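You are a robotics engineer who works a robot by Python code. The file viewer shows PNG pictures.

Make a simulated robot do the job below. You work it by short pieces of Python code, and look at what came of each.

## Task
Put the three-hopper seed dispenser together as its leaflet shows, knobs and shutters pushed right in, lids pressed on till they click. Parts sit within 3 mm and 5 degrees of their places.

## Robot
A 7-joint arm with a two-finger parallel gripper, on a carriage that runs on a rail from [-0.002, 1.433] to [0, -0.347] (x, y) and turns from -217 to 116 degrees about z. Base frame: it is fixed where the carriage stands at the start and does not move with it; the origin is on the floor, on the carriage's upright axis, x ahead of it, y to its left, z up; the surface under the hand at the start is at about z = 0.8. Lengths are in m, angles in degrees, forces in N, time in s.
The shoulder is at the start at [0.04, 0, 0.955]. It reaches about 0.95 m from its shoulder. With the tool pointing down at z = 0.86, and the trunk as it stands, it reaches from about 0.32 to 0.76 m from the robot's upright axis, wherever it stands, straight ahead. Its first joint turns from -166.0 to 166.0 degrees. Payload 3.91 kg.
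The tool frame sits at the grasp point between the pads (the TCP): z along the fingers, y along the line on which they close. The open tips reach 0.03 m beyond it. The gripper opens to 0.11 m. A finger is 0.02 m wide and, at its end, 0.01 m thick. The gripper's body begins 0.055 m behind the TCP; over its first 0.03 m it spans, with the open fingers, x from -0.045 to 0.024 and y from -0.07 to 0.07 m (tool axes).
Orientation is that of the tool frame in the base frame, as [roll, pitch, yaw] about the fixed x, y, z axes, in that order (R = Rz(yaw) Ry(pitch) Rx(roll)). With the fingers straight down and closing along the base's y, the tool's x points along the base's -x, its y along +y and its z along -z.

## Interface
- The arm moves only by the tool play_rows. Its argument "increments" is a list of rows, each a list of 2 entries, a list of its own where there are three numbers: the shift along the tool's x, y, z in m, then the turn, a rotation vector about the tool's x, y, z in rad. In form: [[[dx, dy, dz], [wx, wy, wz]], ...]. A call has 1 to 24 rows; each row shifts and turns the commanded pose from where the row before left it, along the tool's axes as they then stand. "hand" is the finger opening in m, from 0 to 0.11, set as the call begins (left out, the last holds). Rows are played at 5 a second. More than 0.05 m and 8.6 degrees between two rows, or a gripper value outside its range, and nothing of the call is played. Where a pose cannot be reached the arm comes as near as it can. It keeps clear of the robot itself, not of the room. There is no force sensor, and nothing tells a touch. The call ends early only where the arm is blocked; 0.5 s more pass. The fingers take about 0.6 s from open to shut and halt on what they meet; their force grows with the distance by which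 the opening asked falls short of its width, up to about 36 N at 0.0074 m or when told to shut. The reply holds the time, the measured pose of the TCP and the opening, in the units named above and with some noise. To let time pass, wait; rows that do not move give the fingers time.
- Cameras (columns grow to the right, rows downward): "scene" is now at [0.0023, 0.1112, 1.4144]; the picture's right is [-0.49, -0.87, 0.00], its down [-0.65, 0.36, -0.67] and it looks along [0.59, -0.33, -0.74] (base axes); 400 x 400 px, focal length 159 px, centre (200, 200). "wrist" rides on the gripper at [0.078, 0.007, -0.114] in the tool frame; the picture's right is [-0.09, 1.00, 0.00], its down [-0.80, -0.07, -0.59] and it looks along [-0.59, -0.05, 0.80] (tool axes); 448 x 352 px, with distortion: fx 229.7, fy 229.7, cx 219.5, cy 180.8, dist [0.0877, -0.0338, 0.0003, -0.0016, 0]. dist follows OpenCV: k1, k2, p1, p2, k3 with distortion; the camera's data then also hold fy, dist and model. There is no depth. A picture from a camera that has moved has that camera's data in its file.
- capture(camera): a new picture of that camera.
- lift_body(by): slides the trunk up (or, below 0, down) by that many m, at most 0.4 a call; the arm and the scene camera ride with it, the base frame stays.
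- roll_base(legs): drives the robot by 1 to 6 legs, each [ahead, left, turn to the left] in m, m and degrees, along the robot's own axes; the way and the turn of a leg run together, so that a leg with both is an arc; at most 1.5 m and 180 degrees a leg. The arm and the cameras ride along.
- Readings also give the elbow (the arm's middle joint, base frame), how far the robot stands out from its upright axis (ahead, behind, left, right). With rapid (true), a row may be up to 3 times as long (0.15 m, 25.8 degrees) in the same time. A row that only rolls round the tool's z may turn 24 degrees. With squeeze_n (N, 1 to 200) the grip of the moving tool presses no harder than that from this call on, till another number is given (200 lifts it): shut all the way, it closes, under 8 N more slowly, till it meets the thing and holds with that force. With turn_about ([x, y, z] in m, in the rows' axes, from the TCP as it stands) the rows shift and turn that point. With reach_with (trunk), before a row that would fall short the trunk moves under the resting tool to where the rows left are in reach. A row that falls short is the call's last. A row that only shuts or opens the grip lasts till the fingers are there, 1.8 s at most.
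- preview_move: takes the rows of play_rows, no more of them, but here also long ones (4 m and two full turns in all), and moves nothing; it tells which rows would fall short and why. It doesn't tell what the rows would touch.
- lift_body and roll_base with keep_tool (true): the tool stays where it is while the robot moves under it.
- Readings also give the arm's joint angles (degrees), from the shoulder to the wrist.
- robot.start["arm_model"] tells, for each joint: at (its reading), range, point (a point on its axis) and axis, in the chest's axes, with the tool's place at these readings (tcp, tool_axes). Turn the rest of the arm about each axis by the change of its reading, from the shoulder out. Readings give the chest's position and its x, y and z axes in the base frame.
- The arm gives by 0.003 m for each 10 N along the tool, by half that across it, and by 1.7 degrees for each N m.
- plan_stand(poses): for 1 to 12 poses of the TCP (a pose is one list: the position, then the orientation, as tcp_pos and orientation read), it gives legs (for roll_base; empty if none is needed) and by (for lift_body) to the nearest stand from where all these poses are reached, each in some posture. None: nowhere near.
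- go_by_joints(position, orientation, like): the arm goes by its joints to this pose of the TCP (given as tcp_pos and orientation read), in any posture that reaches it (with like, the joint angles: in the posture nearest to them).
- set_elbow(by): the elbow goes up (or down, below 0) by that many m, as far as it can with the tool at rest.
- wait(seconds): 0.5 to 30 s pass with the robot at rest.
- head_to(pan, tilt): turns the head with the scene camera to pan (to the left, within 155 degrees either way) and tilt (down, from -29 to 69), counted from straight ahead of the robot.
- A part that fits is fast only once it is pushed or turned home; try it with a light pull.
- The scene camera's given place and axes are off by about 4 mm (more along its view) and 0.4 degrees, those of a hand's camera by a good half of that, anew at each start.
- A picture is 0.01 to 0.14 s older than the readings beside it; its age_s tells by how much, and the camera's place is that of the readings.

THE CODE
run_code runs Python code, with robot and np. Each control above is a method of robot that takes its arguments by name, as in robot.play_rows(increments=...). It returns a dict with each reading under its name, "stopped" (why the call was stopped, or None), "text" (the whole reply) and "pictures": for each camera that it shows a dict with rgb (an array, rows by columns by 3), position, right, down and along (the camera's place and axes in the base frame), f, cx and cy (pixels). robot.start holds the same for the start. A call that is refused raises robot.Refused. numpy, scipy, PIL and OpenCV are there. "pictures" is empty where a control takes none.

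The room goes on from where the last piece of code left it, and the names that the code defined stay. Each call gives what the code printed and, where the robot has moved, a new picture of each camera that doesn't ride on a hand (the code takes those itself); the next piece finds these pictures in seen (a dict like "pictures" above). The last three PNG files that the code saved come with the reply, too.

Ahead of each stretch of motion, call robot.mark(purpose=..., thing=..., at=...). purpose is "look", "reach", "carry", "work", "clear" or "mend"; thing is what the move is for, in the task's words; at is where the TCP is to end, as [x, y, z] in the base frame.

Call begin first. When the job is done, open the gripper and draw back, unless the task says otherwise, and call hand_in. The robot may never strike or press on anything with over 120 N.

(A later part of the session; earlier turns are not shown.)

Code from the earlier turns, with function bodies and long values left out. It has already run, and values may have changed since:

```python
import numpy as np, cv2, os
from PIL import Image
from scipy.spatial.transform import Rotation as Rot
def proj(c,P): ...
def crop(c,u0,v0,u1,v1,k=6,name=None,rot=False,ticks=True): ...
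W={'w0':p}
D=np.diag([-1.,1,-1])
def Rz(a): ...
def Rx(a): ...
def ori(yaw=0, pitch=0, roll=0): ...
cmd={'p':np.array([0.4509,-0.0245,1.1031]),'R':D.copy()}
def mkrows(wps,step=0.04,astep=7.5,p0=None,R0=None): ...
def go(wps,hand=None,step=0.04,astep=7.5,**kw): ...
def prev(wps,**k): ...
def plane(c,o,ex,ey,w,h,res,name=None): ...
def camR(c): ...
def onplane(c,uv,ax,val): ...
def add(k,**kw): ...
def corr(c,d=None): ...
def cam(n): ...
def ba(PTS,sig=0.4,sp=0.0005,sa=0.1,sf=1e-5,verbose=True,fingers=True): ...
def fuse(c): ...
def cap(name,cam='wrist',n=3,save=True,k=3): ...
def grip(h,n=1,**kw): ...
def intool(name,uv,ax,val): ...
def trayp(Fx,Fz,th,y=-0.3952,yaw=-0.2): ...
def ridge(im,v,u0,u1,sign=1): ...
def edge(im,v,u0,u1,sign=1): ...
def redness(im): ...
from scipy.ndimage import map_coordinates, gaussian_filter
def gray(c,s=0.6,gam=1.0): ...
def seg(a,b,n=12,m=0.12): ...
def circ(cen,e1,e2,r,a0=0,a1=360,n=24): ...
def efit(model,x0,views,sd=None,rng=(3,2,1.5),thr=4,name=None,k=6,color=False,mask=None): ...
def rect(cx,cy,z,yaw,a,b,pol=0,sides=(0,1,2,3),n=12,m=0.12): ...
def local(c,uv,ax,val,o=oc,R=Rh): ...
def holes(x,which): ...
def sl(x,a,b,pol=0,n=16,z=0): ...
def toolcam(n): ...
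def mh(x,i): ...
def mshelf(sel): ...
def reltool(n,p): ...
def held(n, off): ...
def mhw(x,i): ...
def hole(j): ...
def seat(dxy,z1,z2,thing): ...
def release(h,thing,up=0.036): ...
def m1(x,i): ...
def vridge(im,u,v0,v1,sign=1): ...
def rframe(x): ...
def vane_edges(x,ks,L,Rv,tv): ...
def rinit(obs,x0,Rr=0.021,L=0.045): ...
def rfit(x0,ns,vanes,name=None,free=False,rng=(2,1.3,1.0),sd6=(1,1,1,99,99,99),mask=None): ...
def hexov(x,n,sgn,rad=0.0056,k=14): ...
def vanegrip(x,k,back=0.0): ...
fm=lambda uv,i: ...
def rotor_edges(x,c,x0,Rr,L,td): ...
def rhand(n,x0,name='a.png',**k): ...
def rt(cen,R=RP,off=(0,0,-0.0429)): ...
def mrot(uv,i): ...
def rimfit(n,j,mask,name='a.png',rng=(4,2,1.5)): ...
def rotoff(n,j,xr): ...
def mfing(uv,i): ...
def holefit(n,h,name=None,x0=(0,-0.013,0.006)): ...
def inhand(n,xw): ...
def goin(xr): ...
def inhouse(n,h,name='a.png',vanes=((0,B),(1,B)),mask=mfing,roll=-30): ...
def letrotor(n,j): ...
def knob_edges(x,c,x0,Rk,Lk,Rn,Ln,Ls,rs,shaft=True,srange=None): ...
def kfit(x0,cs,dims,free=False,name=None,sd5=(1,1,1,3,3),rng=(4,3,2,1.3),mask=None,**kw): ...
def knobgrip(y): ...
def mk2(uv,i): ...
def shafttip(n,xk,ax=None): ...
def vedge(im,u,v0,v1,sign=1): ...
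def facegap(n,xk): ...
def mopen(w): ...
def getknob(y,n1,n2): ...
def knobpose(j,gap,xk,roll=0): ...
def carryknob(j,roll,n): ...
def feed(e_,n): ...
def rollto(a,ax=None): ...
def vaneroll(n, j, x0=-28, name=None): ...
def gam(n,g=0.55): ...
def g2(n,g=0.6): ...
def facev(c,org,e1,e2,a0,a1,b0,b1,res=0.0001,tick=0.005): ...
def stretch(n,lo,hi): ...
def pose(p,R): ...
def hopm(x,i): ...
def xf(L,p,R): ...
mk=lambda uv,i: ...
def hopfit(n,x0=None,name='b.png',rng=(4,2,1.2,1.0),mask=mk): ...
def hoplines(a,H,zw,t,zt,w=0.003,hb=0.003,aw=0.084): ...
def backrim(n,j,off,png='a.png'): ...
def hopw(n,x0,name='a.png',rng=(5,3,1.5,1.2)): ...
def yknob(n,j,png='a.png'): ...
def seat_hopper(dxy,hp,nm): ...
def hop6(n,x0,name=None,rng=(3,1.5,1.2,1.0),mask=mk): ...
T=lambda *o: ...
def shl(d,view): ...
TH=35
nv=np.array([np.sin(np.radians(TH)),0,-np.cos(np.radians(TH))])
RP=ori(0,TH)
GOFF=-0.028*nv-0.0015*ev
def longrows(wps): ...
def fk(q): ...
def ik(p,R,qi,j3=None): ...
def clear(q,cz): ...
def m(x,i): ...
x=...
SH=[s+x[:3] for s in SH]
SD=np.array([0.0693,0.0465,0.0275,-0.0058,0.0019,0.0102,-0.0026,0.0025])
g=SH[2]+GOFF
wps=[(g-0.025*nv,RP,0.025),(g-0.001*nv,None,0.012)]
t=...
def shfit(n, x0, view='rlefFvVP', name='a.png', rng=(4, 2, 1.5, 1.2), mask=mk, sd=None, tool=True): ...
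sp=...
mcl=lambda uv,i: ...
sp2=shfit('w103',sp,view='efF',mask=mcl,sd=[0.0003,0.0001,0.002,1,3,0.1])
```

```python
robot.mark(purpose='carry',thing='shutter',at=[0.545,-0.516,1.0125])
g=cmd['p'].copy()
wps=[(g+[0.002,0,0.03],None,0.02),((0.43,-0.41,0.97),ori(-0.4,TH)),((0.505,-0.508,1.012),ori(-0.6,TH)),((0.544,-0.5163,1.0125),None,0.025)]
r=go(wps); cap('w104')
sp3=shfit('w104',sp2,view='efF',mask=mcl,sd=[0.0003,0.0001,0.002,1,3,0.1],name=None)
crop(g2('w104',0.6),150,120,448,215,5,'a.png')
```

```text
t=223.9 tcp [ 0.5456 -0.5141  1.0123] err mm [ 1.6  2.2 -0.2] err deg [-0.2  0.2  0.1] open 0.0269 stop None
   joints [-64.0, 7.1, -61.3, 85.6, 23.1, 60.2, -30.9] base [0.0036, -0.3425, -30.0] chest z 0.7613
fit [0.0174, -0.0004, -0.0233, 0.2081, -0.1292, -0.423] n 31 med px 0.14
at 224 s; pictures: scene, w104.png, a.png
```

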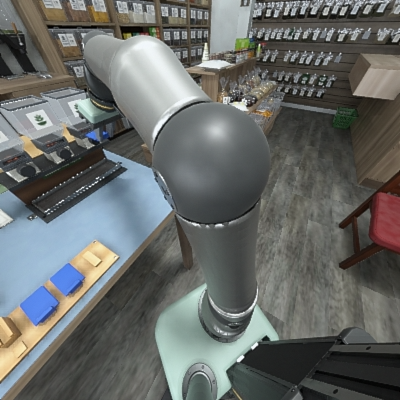

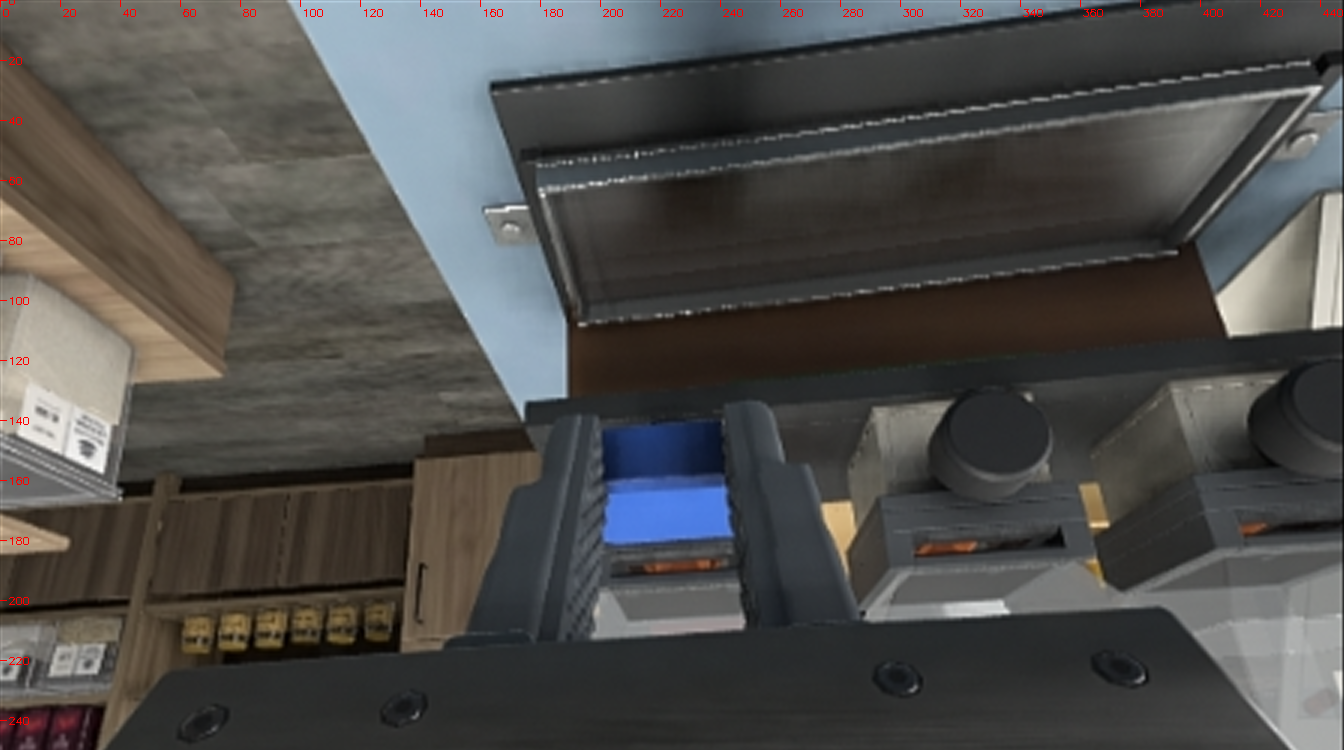

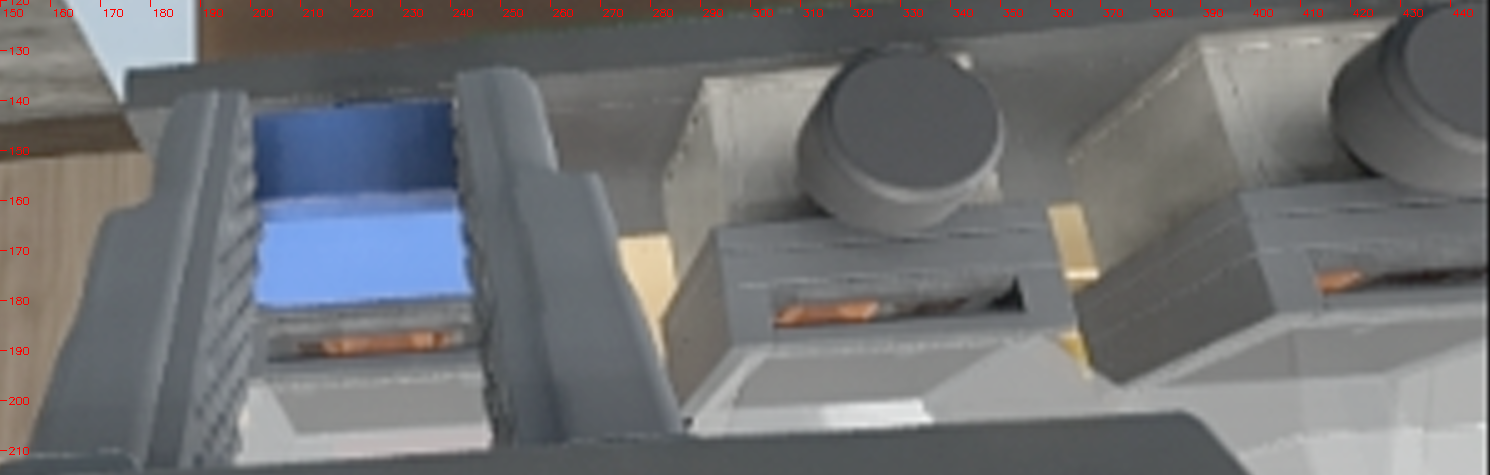

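```python
ims=[facev(stretch('w104',10,140),[0.654,y,0.969],[0,-1,0],[0,0,1],-0.045,0.045,-0.005,0.035,res=0.00007) for y in(-0.516,-0.410)]
Image.fromarray(np.concatenate(ims,0)).save('a.png')
c=W['w104']; lead=c['tf']+c['Rf']@RP.T@(sp3[:3]+Rot.from_rotvec(np.radians([0,sp3[4],0])).as_matrix()@[0.0693,0.0003,0]); print(c['tf'],lead)
```

```text
[ 0.54593218 -0.51411155  1.01224345] [ 0.63253799 -0.51491236  0.98885873]
at 224 s; pictures: a.png
```

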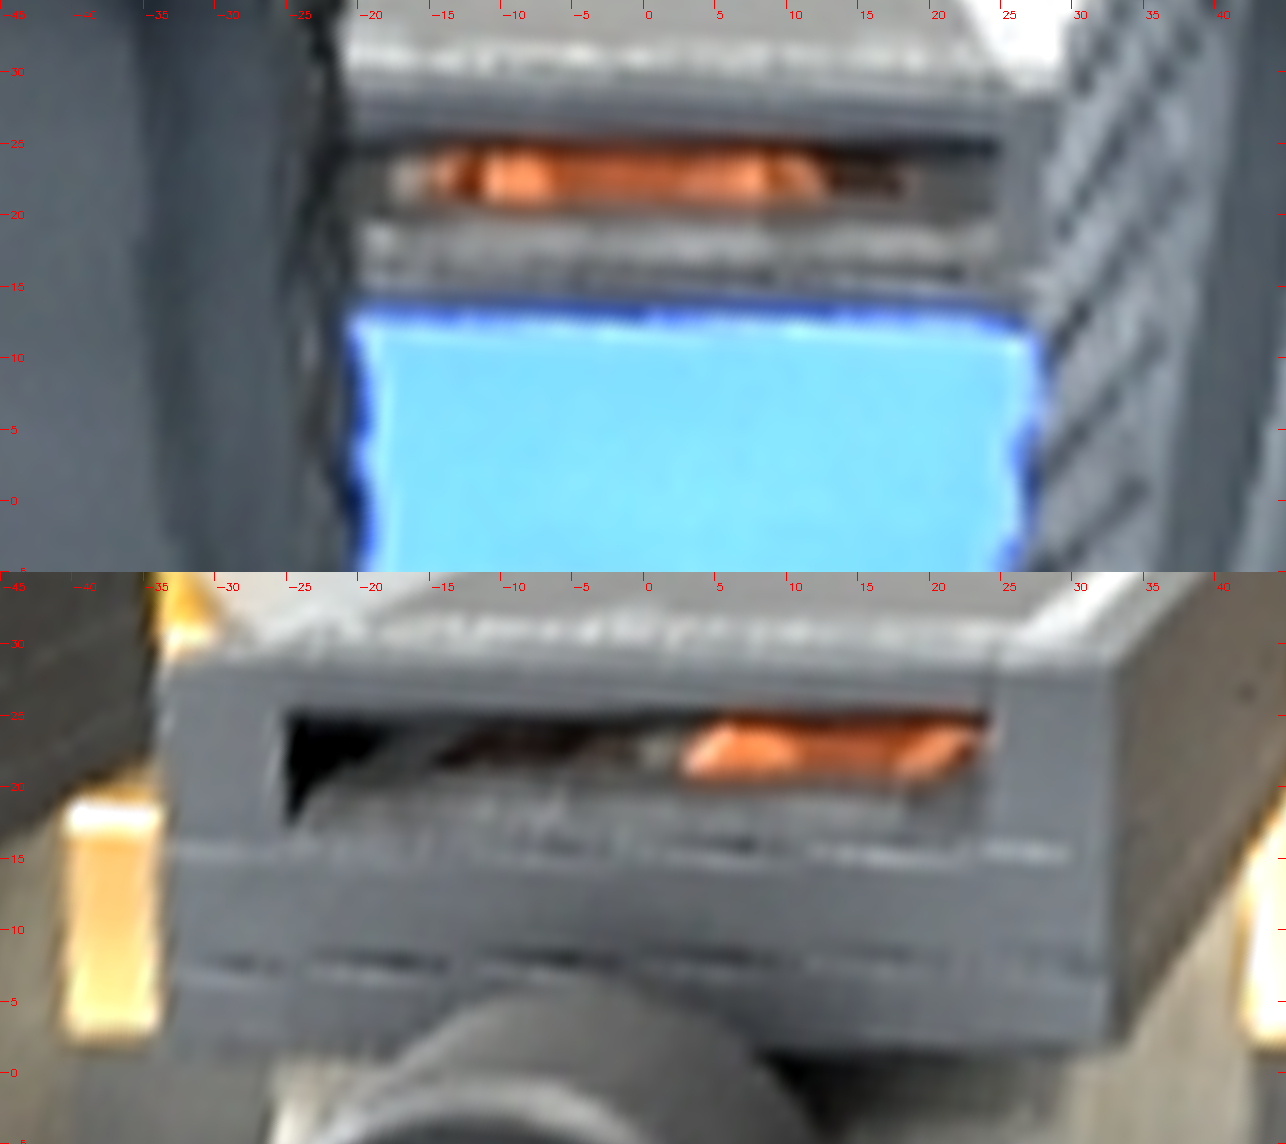

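```python
p0=cmd['p'].copy()+[0,-0.0012,0.0016]
r=go([(p0+[0.012,0,0],None,0.012),(p0+[0.0315,-0.0001,0],None,0.005)])
cap('w105')
def leadpos(n,s):
    c=W[n]; return c['tf']+c['Rf']@RP.T@(np.array(s[:3])+Rot.from_rotvec(np.radians([0,s[4],0])).as_matrix()@[0.0693,0,0])
sp4=shfit('w105',sp3,view='fF',mask=mcl,sd=[0.0003,0.0001,0.002,1,0.01,0.1],name=None)
print(leadpos('w105',sp4))
ims=[facev(stretch('w105',10,140),[0.654,y,0.969],[0,-1,0],[0,0,1],-0.045,0.045,-0.005,0.035,res=0.00007) for y in(-0.516,-0.410)]
Image.fromarray(np.concatenate(ims,0)).save('a.png')
```

```text
t=225.3 tcp [ 0.5766 -0.5164  1.0142] err mm [1.1 1.2 0.1] err deg [-0.1  0.1  0.5] open 0.0269 stop None
   joints [-57.2, 13.7, -59.1, 79.8, 30.7, 63.2, -34.5] base [0.0036, -0.3424, -30.0] chest z 0.7614
fit [0.0173, -0.0004, -0.0233, 0.6023, -0.1291, -0.4244] n 17 med px 0.41
[ 0.66319872 -0.51642172  0.99134914]
at 225 s; pictures: scene, w105.png, a.png
```

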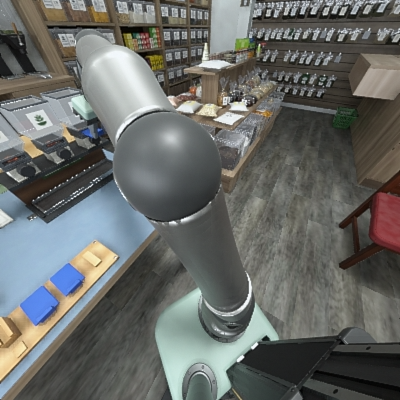

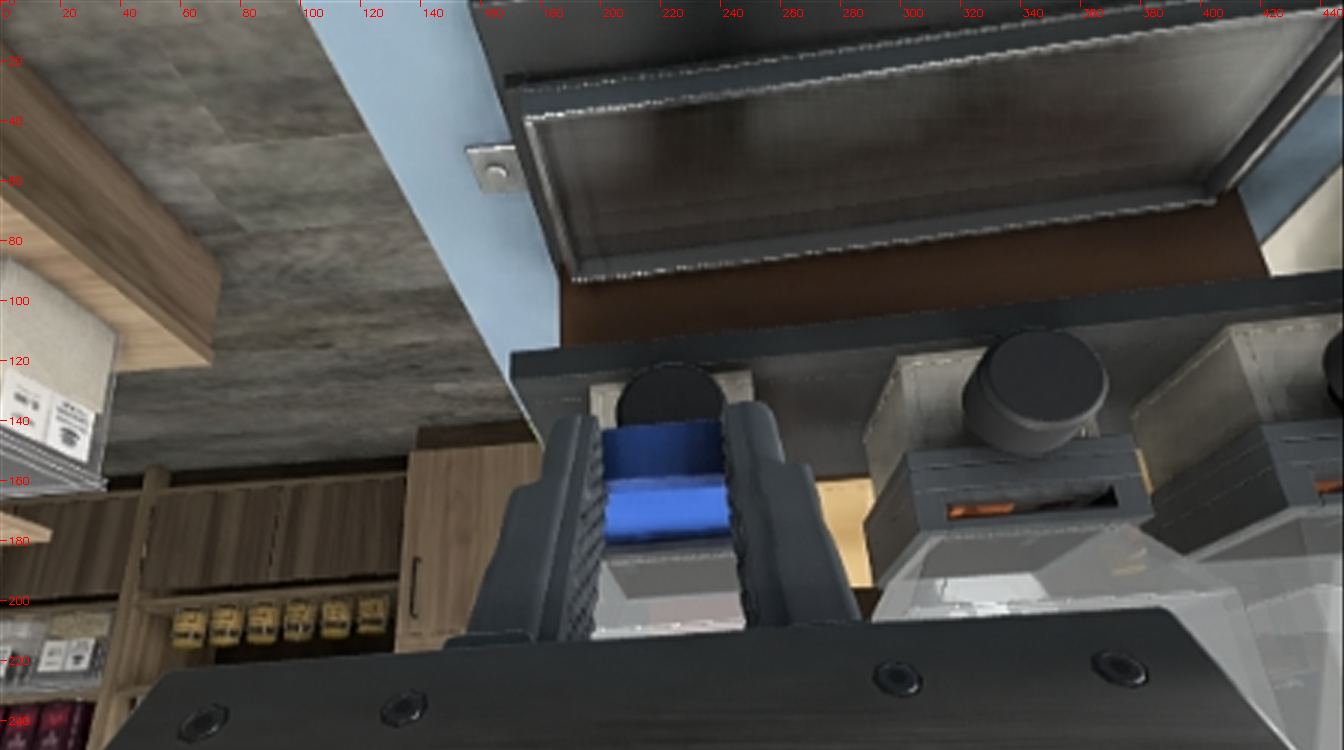

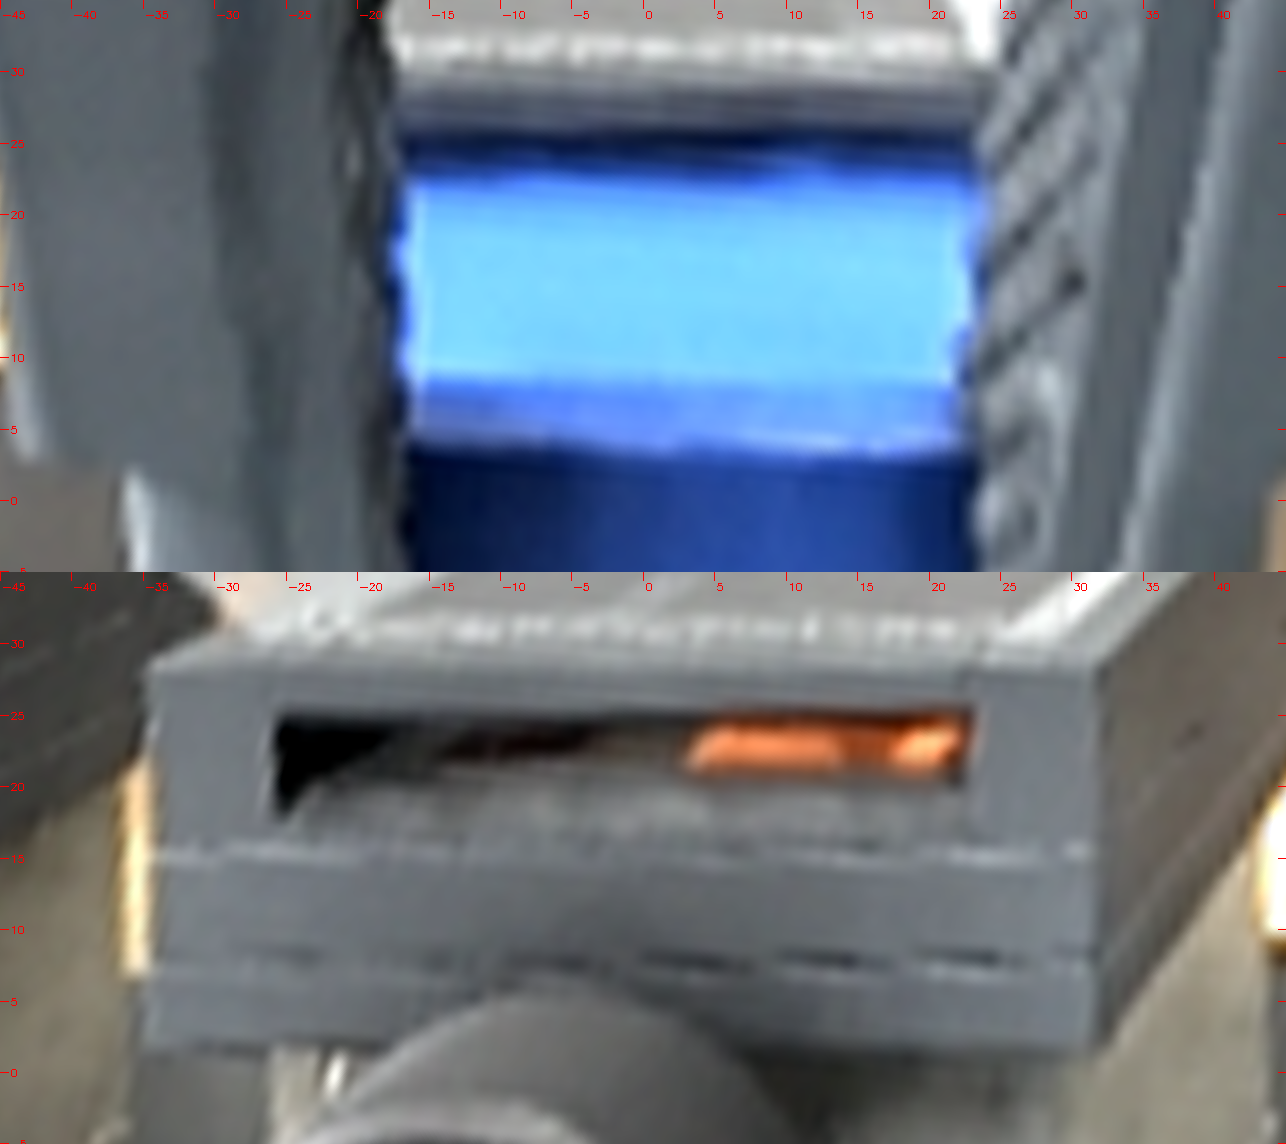

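```python
def vprof(n,y,x=0.654,z0=0.96,z1=1.01,hw=0.012):
    c=cam(n); zs=np.arange(z0,z1,0.0001); g=gray(c)
    pr=np.mean([map_coordinates(g,proj(c,np.stack([np.full_like(zs,x),np.full_like(zs,y+d),zs],1))[:,::-1].T,order=1) for d in np.linspace(-hw,hw,25)],0)
    return zs,pr
def edges(n,y,**k):
    zs,pr=vprof(n,y,**k); gr=np.gradient(gaussian_filter(pr,3))*10
    from scipy.signal import find_peaks
    i,_=find_peaks(abs(gr),height=5); return [(round((zs[j]-0.969)*1000,1),int(gr[j])) for j in i]
for n in('w104','w105'):
    print(n,'R',edges(n,-0.518,z0=0.988,z1=1.012)); print(n,'M',edges(n,-0.410,z0=0.988,z1=1.012))
ims=[facev(stretch(n,10,200),[0.654,-0.47,0.969],[0,-1,0],[0,0,1],-0.11,0.10,-0.05,0.045,res=0.00015,tick=0.01) for n in('w104','w105')]
Image.fromarray(np.concatenate(ims,0)).save('a.png')
```

```text
w104 R [(np.float64(19.5), -7), (np.float64(23.8), -12), (np.float64(25.8), 9), (np.float64(28.5), 10), (np.float64(30.0), 11), (np.float64(32.1), -5), (np.float64(41.6), 23)]
w104 M [(np.float64(19.5), -7), (np.float64(23.4), -8), (np.float64(25.4), 15), (np.float64(28.6), 10), (np.float64(29.6), 10), (np.float64(32.0), -7), (np.float64(42.0), 29)]
w105 R [(np.float64(22.3), -25), (np.float64(26.2), 11), (np.float64(29.1), 16), (np.float64(30.5), 15), (np.float64(32.7), -9), (np.float64(42.6), 9)]
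w105 M [(np.float64(19.7), -8), (np.float64(23.5), -6), (np.float64(25.4), 16), (np.float64(28.4), 10), (np.float64(30.1), 8), (np.float64(32.1), -7), (np.float64(42.6), 11)]
at 225 s; pictures: a.png
```

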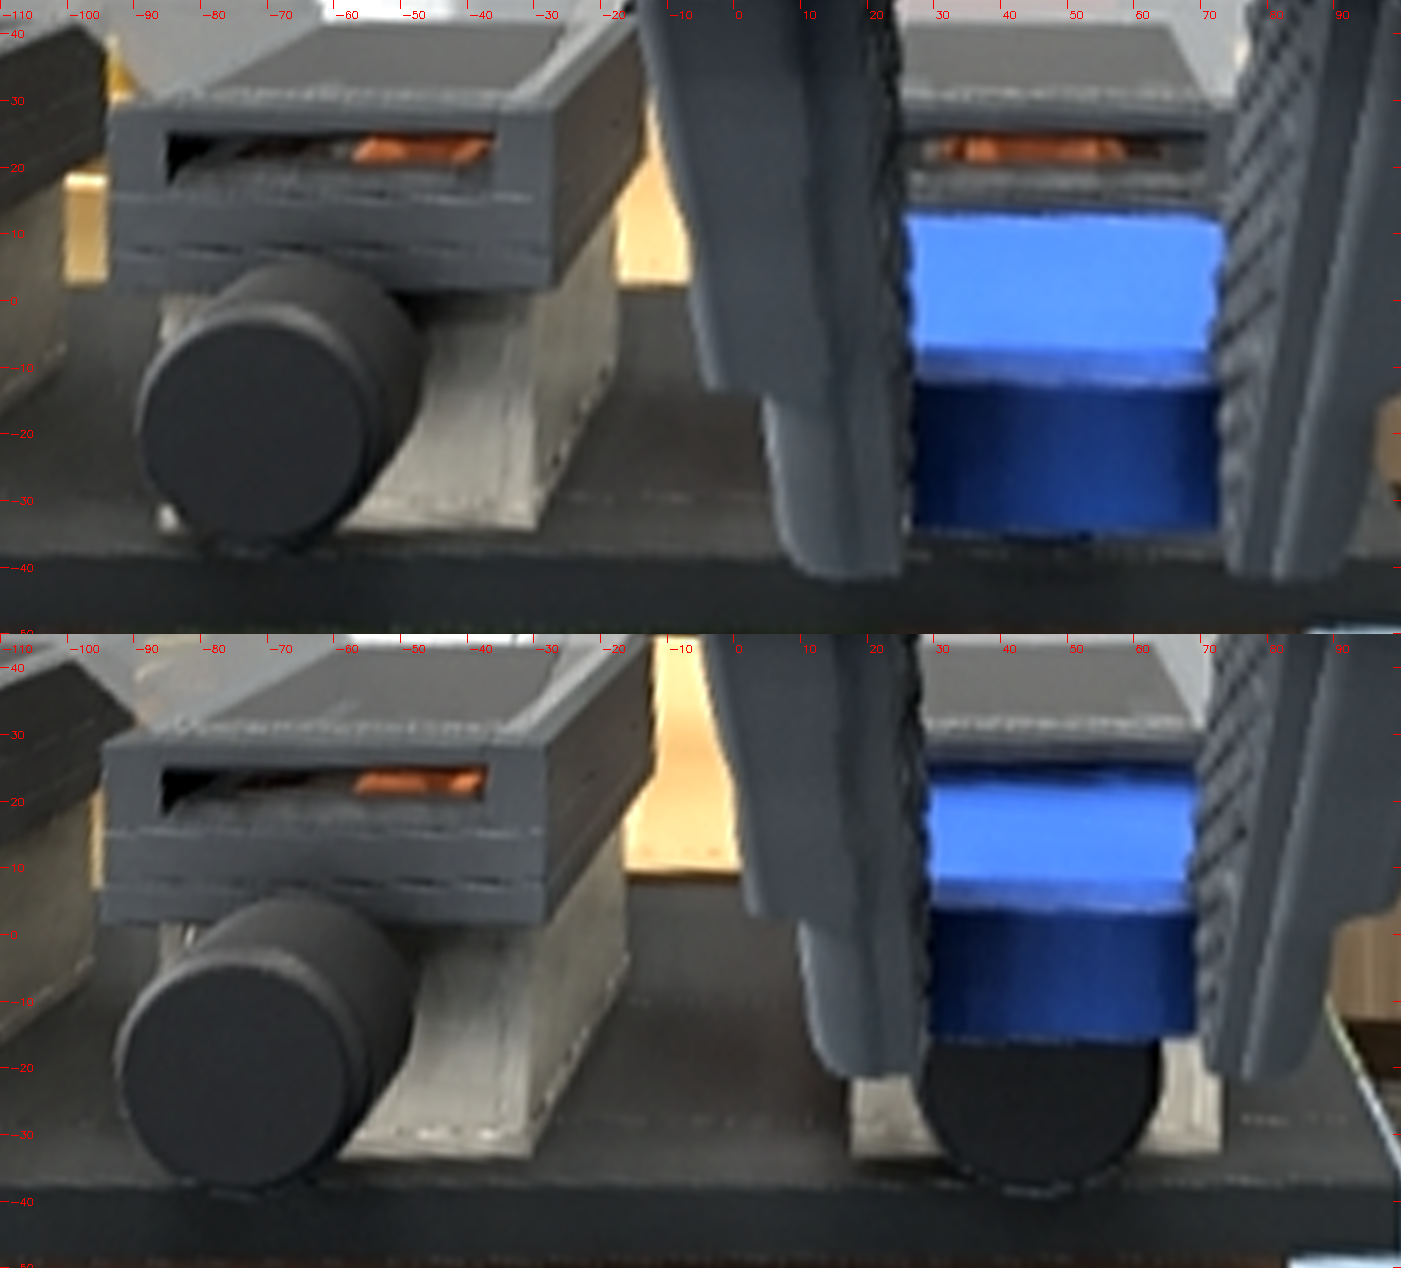

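```python
robot.mark(purpose='work',thing='shutter',at=[0.625,-0.5165,1.013])
p1=cmd['p'].copy()
r=go([(p1+[0.008,0,-0.0011],None,0.008),(p1+[0.044,-0.0002,-0.0012],None,0.009)])
cap('w106')
sp4=shfit('w106',sp3,view='fF',mask=mcl,sd=[0.0003,0.0001,0.002,0.1,0.01,0.1],name=None)
print(leadpos('w106',sp4))
def chk(n,ys):
    for y in ys: print(n,y,[(float(a),b) for a,b in edges(n,y,z0=0.988,z1=1.02,hw=0.009)])
chk('w106',(-0.518,-0.41))
ims=[facev(stretch(n,10,200),[0.654,-0.47,0.969],[0,-1,0],[0,0,1],-0.11,0.10,-0.05,0.06,res=0.00015,tick=0.01) for n in('w106',)]
Image.fromarray(np.concatenate(ims,0)).save('a.png')
```

```text
t=227.2 tcp [ 0.6196 -0.5167  1.0133] err mm [0.1 1.1 0.4] err deg [-0.  -0.1  0.3] open 0.0269 stop None
   joints [-50.0, 21.4, -55.8, 71.2, 36.8, 66.3, -34.6] base [0.0036, -0.3425, -30.0] chest z 0.7613
fit [0.0173, -0.0004, -0.0234, 0.2118, -0.1291, -0.4246] n 17 med px 0.31
[ 0.70676563 -0.51723498  0.99128441]
w106 -0.518 [(22.5, 21), (26.5, -31), (29.0, 21), (31.1, 39), (33.0, -9), (40.0, -14), (46.2, 30)]
w106 -0.41 [(19.7, -15), (23.2, -5), (25.1, 20), (28.0, 11), (30.5, 16), (32.4, -16), (45.5, 6), (50.6, 15)]
at 227 s; pictures: scene, w106.png, a.png
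```

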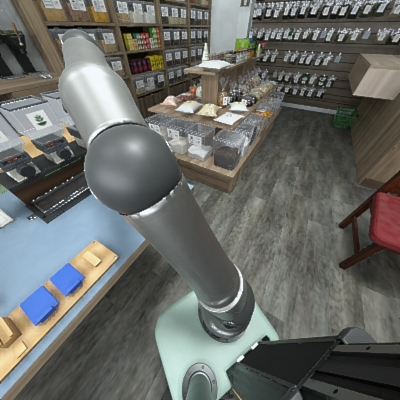

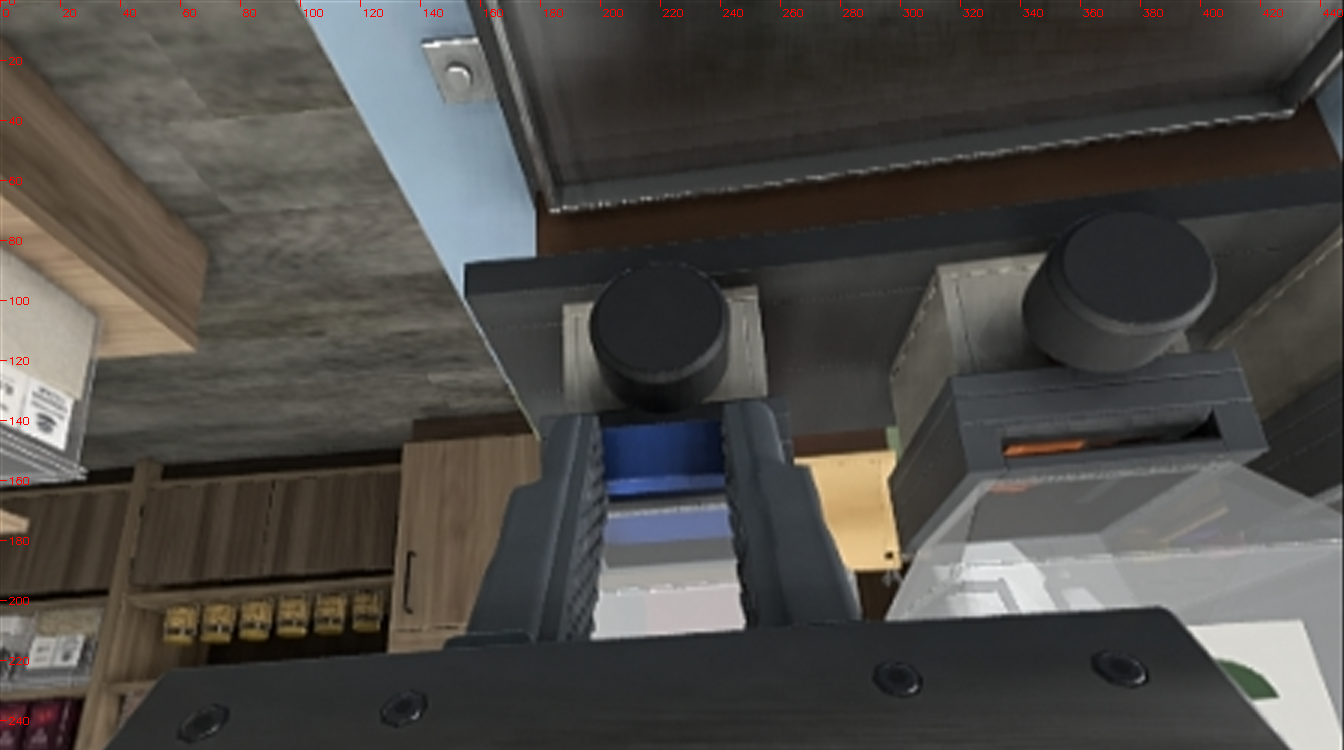

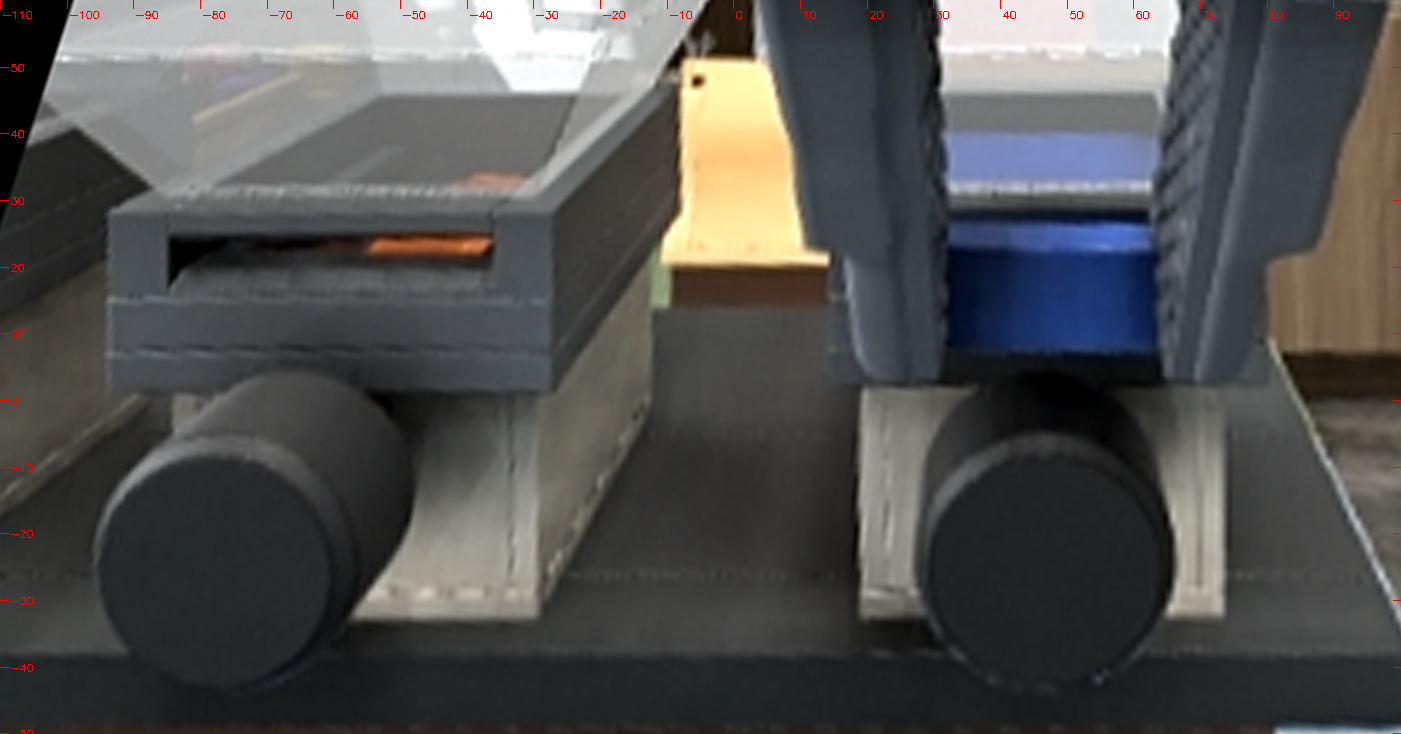

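```python
p1=cmd['p'].copy()
r=go([(p1+[0.001,0,-0.0014],None),(p1+[0.0055,0,-0.0014],None,0.0016)])
cap('w107',save=False)
sp4=shfit('w107',sp3,view='fF',mask=mcl,sd=[0.0003,0.0001,0.002,0.1,0.01,0.1],name=None)
print(leadpos('w107',sp4))
chk('w107',(-0.518,-0.41))
ims=[facev(stretch(n,10,200),[0.654,-0.47,0.969],[0,-1,0],[0,0,1],-0.11,0.10,-0.05,0.06,res=0.00015,tick=0.01) for n in('w107',)]
Image.fromarray(np.concatenate(ims,0)).save('a.png')
```

```text
t=228.1 tcp [ 0.6228 -0.5161  1.0135] err mm [-2.2  1.7  2. ] err deg [0.  0.1 0.6] open 0.0269 stop None
   joints [-48.9, 22.4, -55.3, 69.9, 37.5, 67.2, -34.8] base [0.0036, -0.3425, -30.0] chest z 0.7613
fit [0.0173, -0.0004, -0.0233, 0.2137, -0.1292, -0.4255] n 17 med px 0.24
[ 0.70995715 -0.51663545  0.99083557]
w107 -0.518 [(23.6, 21), (27.3, -24), (28.9, 16), (30.6, 29), (32.7, -6), (40.8, -11), (46.0, 29), (50.5, 7)]
w107 -0.41 [(19.4, -10), (22.5, -5), (24.3, 17), (27.2, 9), (29.8, 21), (31.6, -18), (45.5, 6), (50.4, 17)]
at 228 s; pictures: scene, a.png
```

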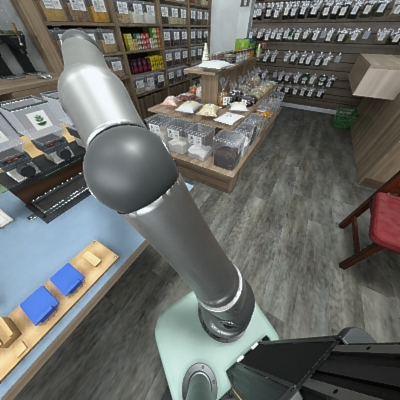

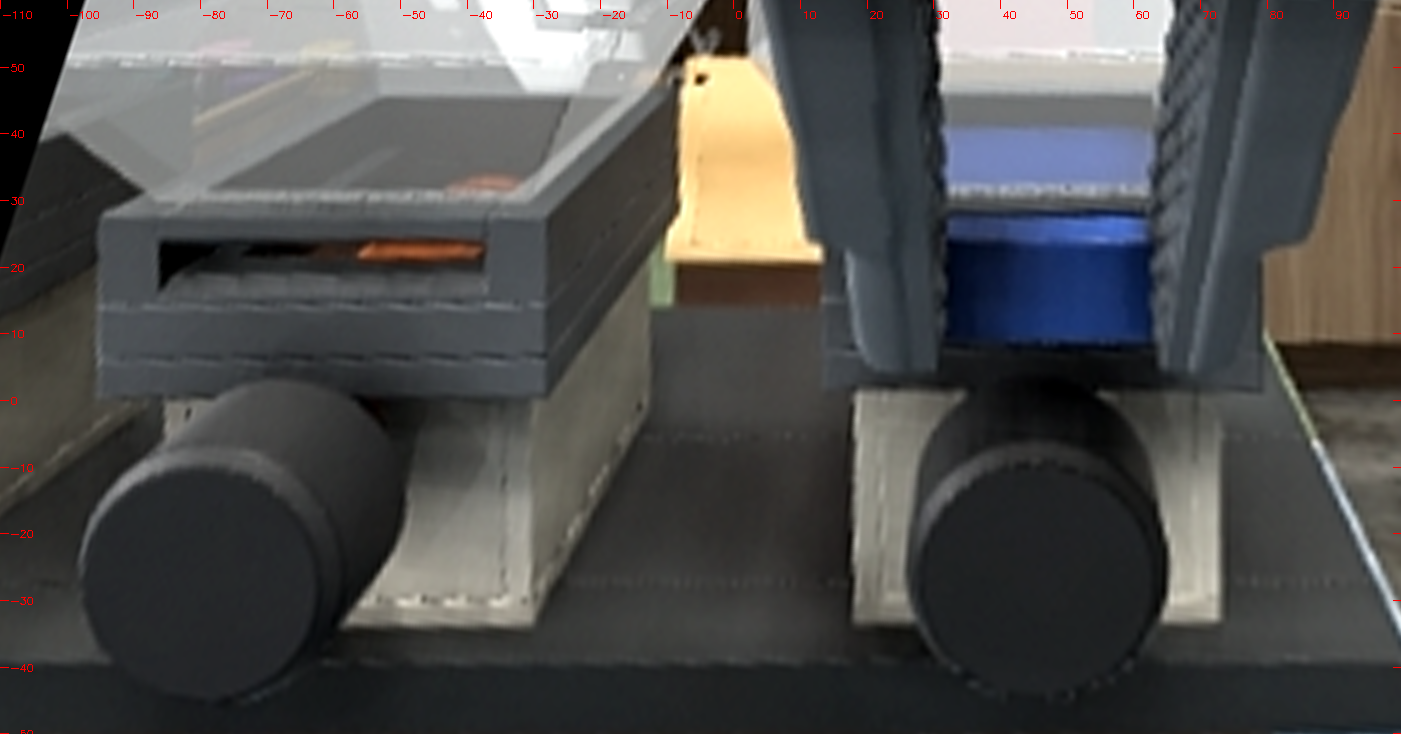

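```python
p1=cmd['p'].copy()
r=go([(p1+[0.002,0,0],None)])
cap('w108',save=False)
sp4=shfit('w108',sp3,view='fF',mask=mcl,sd=[0.0003,0.0001,0.002,0.1,0.01,0.1],name=None)
print(leadpos('w108',sp4))
chk('w108',(-0.518,-0.41))
ims=[crop(g2(n,0.6),150,70,330,212,5) for n in('w107','w108')]
Image.fromarray(np.concatenate(ims,1)).save('a.png')
```

```text
t=228.6 tcp [ 0.6247 -0.5169  1.014 ] err mm [-2.3  0.9  2.5] err deg [-0.1  0.5  0.7] open 0.0269 stop None
   joints [-48.3, 22.8, -55.1, 69.0, 37.6, 68.1, -34.8] base [0.0036, -0.3425, -30.0] chest z 0.7609
fit [0.0173, -0.0004, -0.0233, 0.2095, -0.1291, -0.4233] n 18 med px 0.23
[ 0.71074493 -0.51736608  0.99089917]
w108 -0.518 [(24.5, 20), (28.1, -21), (31.4, 32), (33.4, -9), (41.6, -11), (46.8, 28)]
w108 -0.41 [(19.5, -11), (24.3, 16), (27.4, 12), (29.9, 17), (31.7, -15), (50.2, 20)]
at 229 s; pictures: scene, a.png
```

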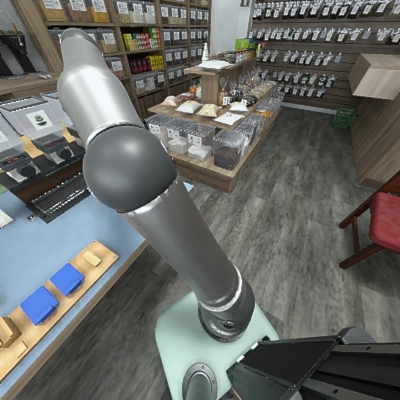

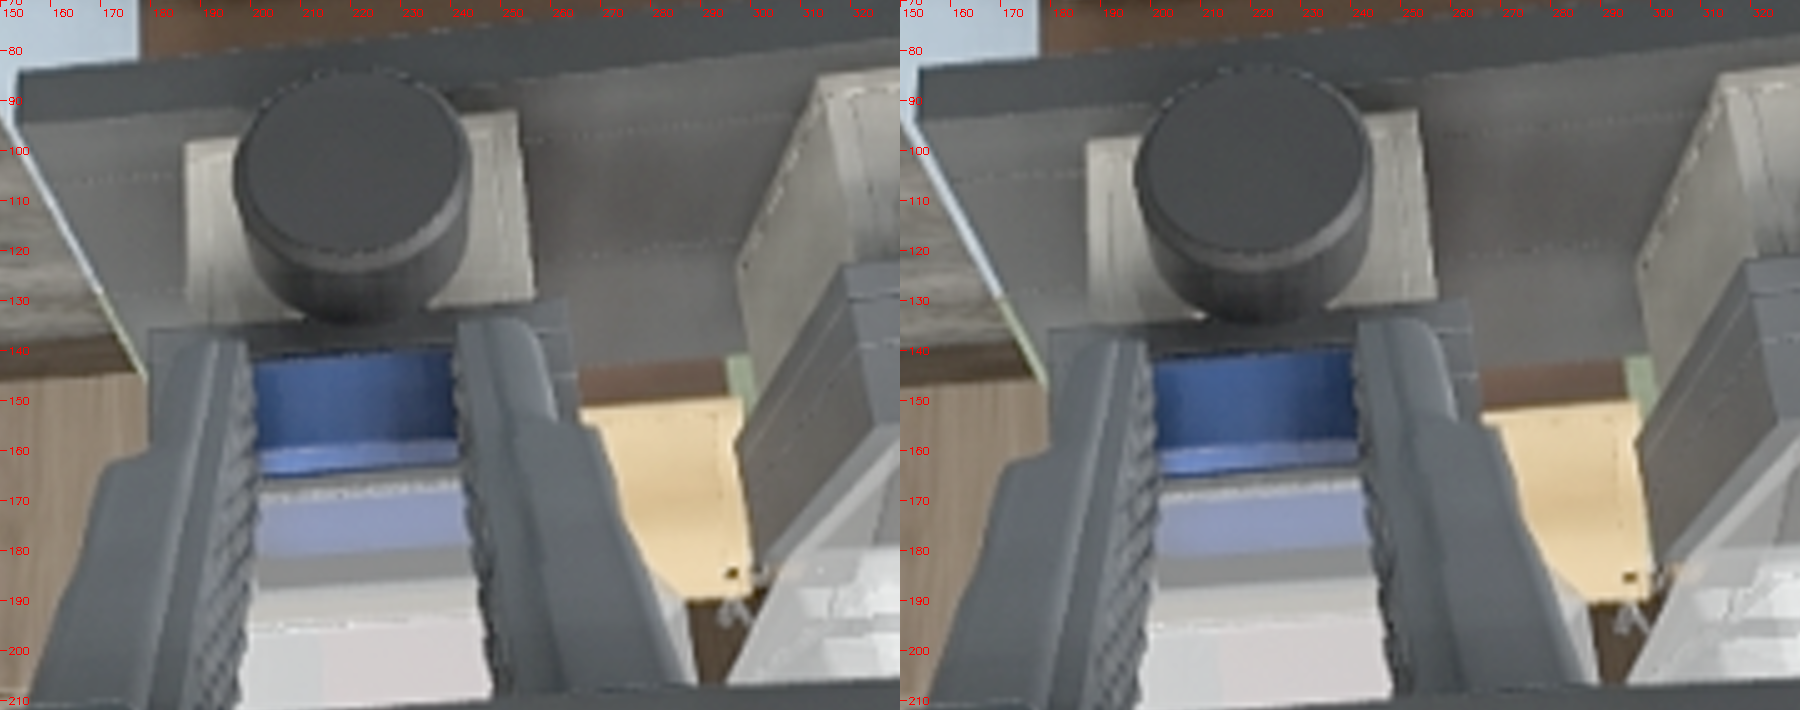

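```python
robot.mark(purpose='clear',thing='shutter',at=[0.585,-0.51,1.04])
p1=cmd['p'].copy()
r=go([(p1+[-0.004,0,0.002],None),(p1+[-0.02,0,0.017],None,0.025),((0.578,-0.505,1.036),None,0.04)],hand=0.042)
cap('w109')
ims=[facev(stretch(n,10,200),[0.654,-0.47,0.969],[0,-1,0],[0,0,1],-0.11,0.10,-0.05,0.06,res=0.00015,tick=0.01) for n in('w109',)]
Image.fromarray(np.concatenate(ims,0)).save('a.png')
chk('w109',(-0.512,-0.41))
```

```text
t=229.7 tcp [ 0.5793 -0.504   1.0343] err mm [ 1.3  1.  -1.7] err deg [ 0.2 -0.   0.2] open 0.0418 stop None
   joints [-58.6, 14.2, -60.0, 76.2, 30.0, 66.0, -31.4] base [0.0037, -0.3425, -30.0] chest z 0.7615
w109 -0.512 [(22.3, 22), (26.5, -23), (31.0, 14), (41.4, -8), (47.5, 21)]
w109 -0.41 [(19.4, -8), (21.1, 6), (24.4, 9), (26.8, 7), (29.4, 9), (31.8, -7), (47.2, 12), (50.1, 17)]
at 230 s; pictures: scene, w109.png, a.png
```

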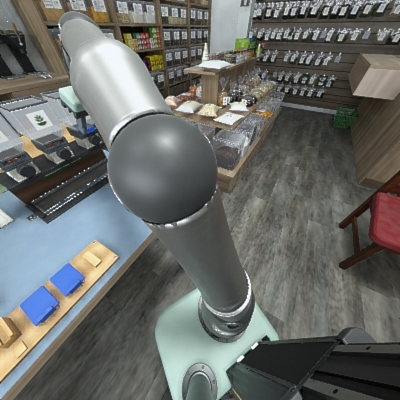

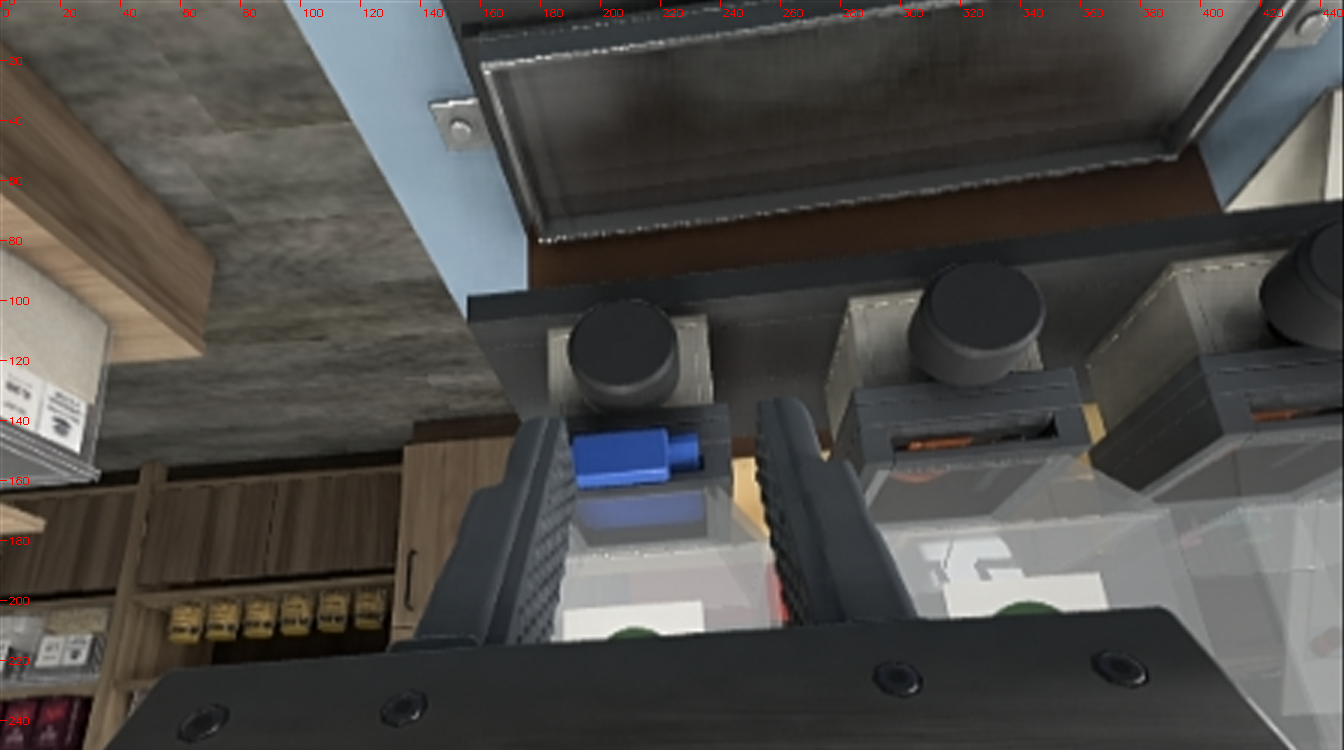

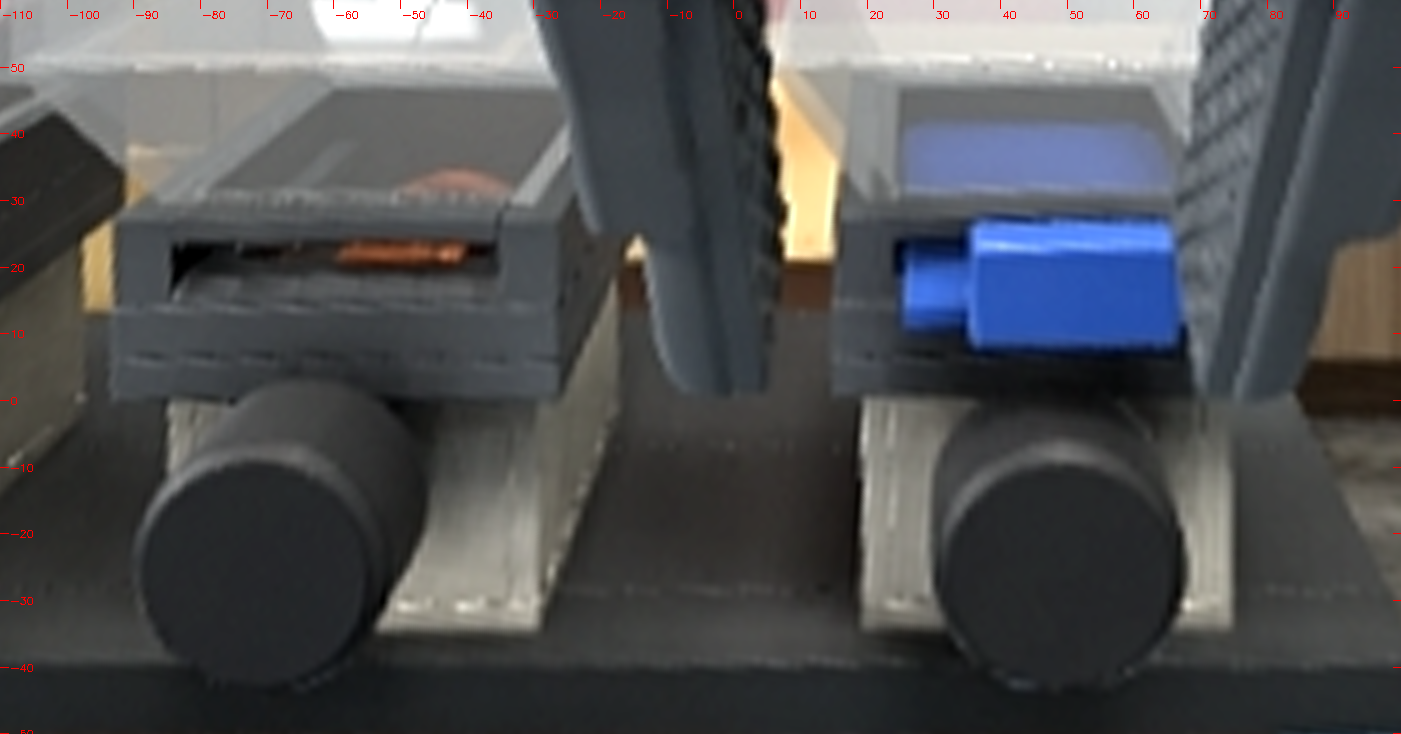

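```python
g=SH[1]+GOFF
robot.mark(purpose='reach',thing='shutter',at=g.tolist())
wps=[((0.44,-0.37,0.985),ori(-0.5,TH),0.045),(g-0.035*nv+[0.01,-0.015,0.015],None,0.045),(g-0.022*nv,None,0.025)]
rows,_=mkrows(wps+[(g,None)],0.04,7.5); t=robot.preview_move(increments=rows)['text']; print(len(rows),t)
if 'every row' in t:
    r=go(wps); print(clear(np.array(r['joint angles']),r['chest position'][2]))
    cap('w110')
    c=W['w110']; x0=RP@c['Rf'].T@(SH[1]-c['tf']); print(x0)
    sp=shfit('w110',[*x0,0,0,0],view='rlefFvV',mask=mopen(0.042))
    print('shutter world',c['tf']+c['Rf']@RP.T@sp[:3],SH[1])
```

```text
13 every row is in reach
t=232.5 tcp [ 0.3202 -0.1907  0.8614] err mm [-0.7 -1.9 -1.1] err deg [-0.2  0.   0. ] open 0.0418 stop None
   joints [-69.3, -22.0, 4.9, 133.6, -31.0, 46.6, 62.0] base [0.0036, -0.3425, -30.0] chest z 0.7612
(np.float64(0.08816673611202214), np.float64(0.0944447271663101))
[ 0.03078932  0.00236213 -0.03942575]
fit [0.0308, 0.0017, -0.0397, 0.0105, 0.0132, 0.4696] n 60 med px 0.08
shutter world [ 0.35072254 -0.18943821  0.8221512 ] [ 0.35076639 -0.18878998  0.82241404]
at 232 s; pictures: scene, w110.png, a.png
```

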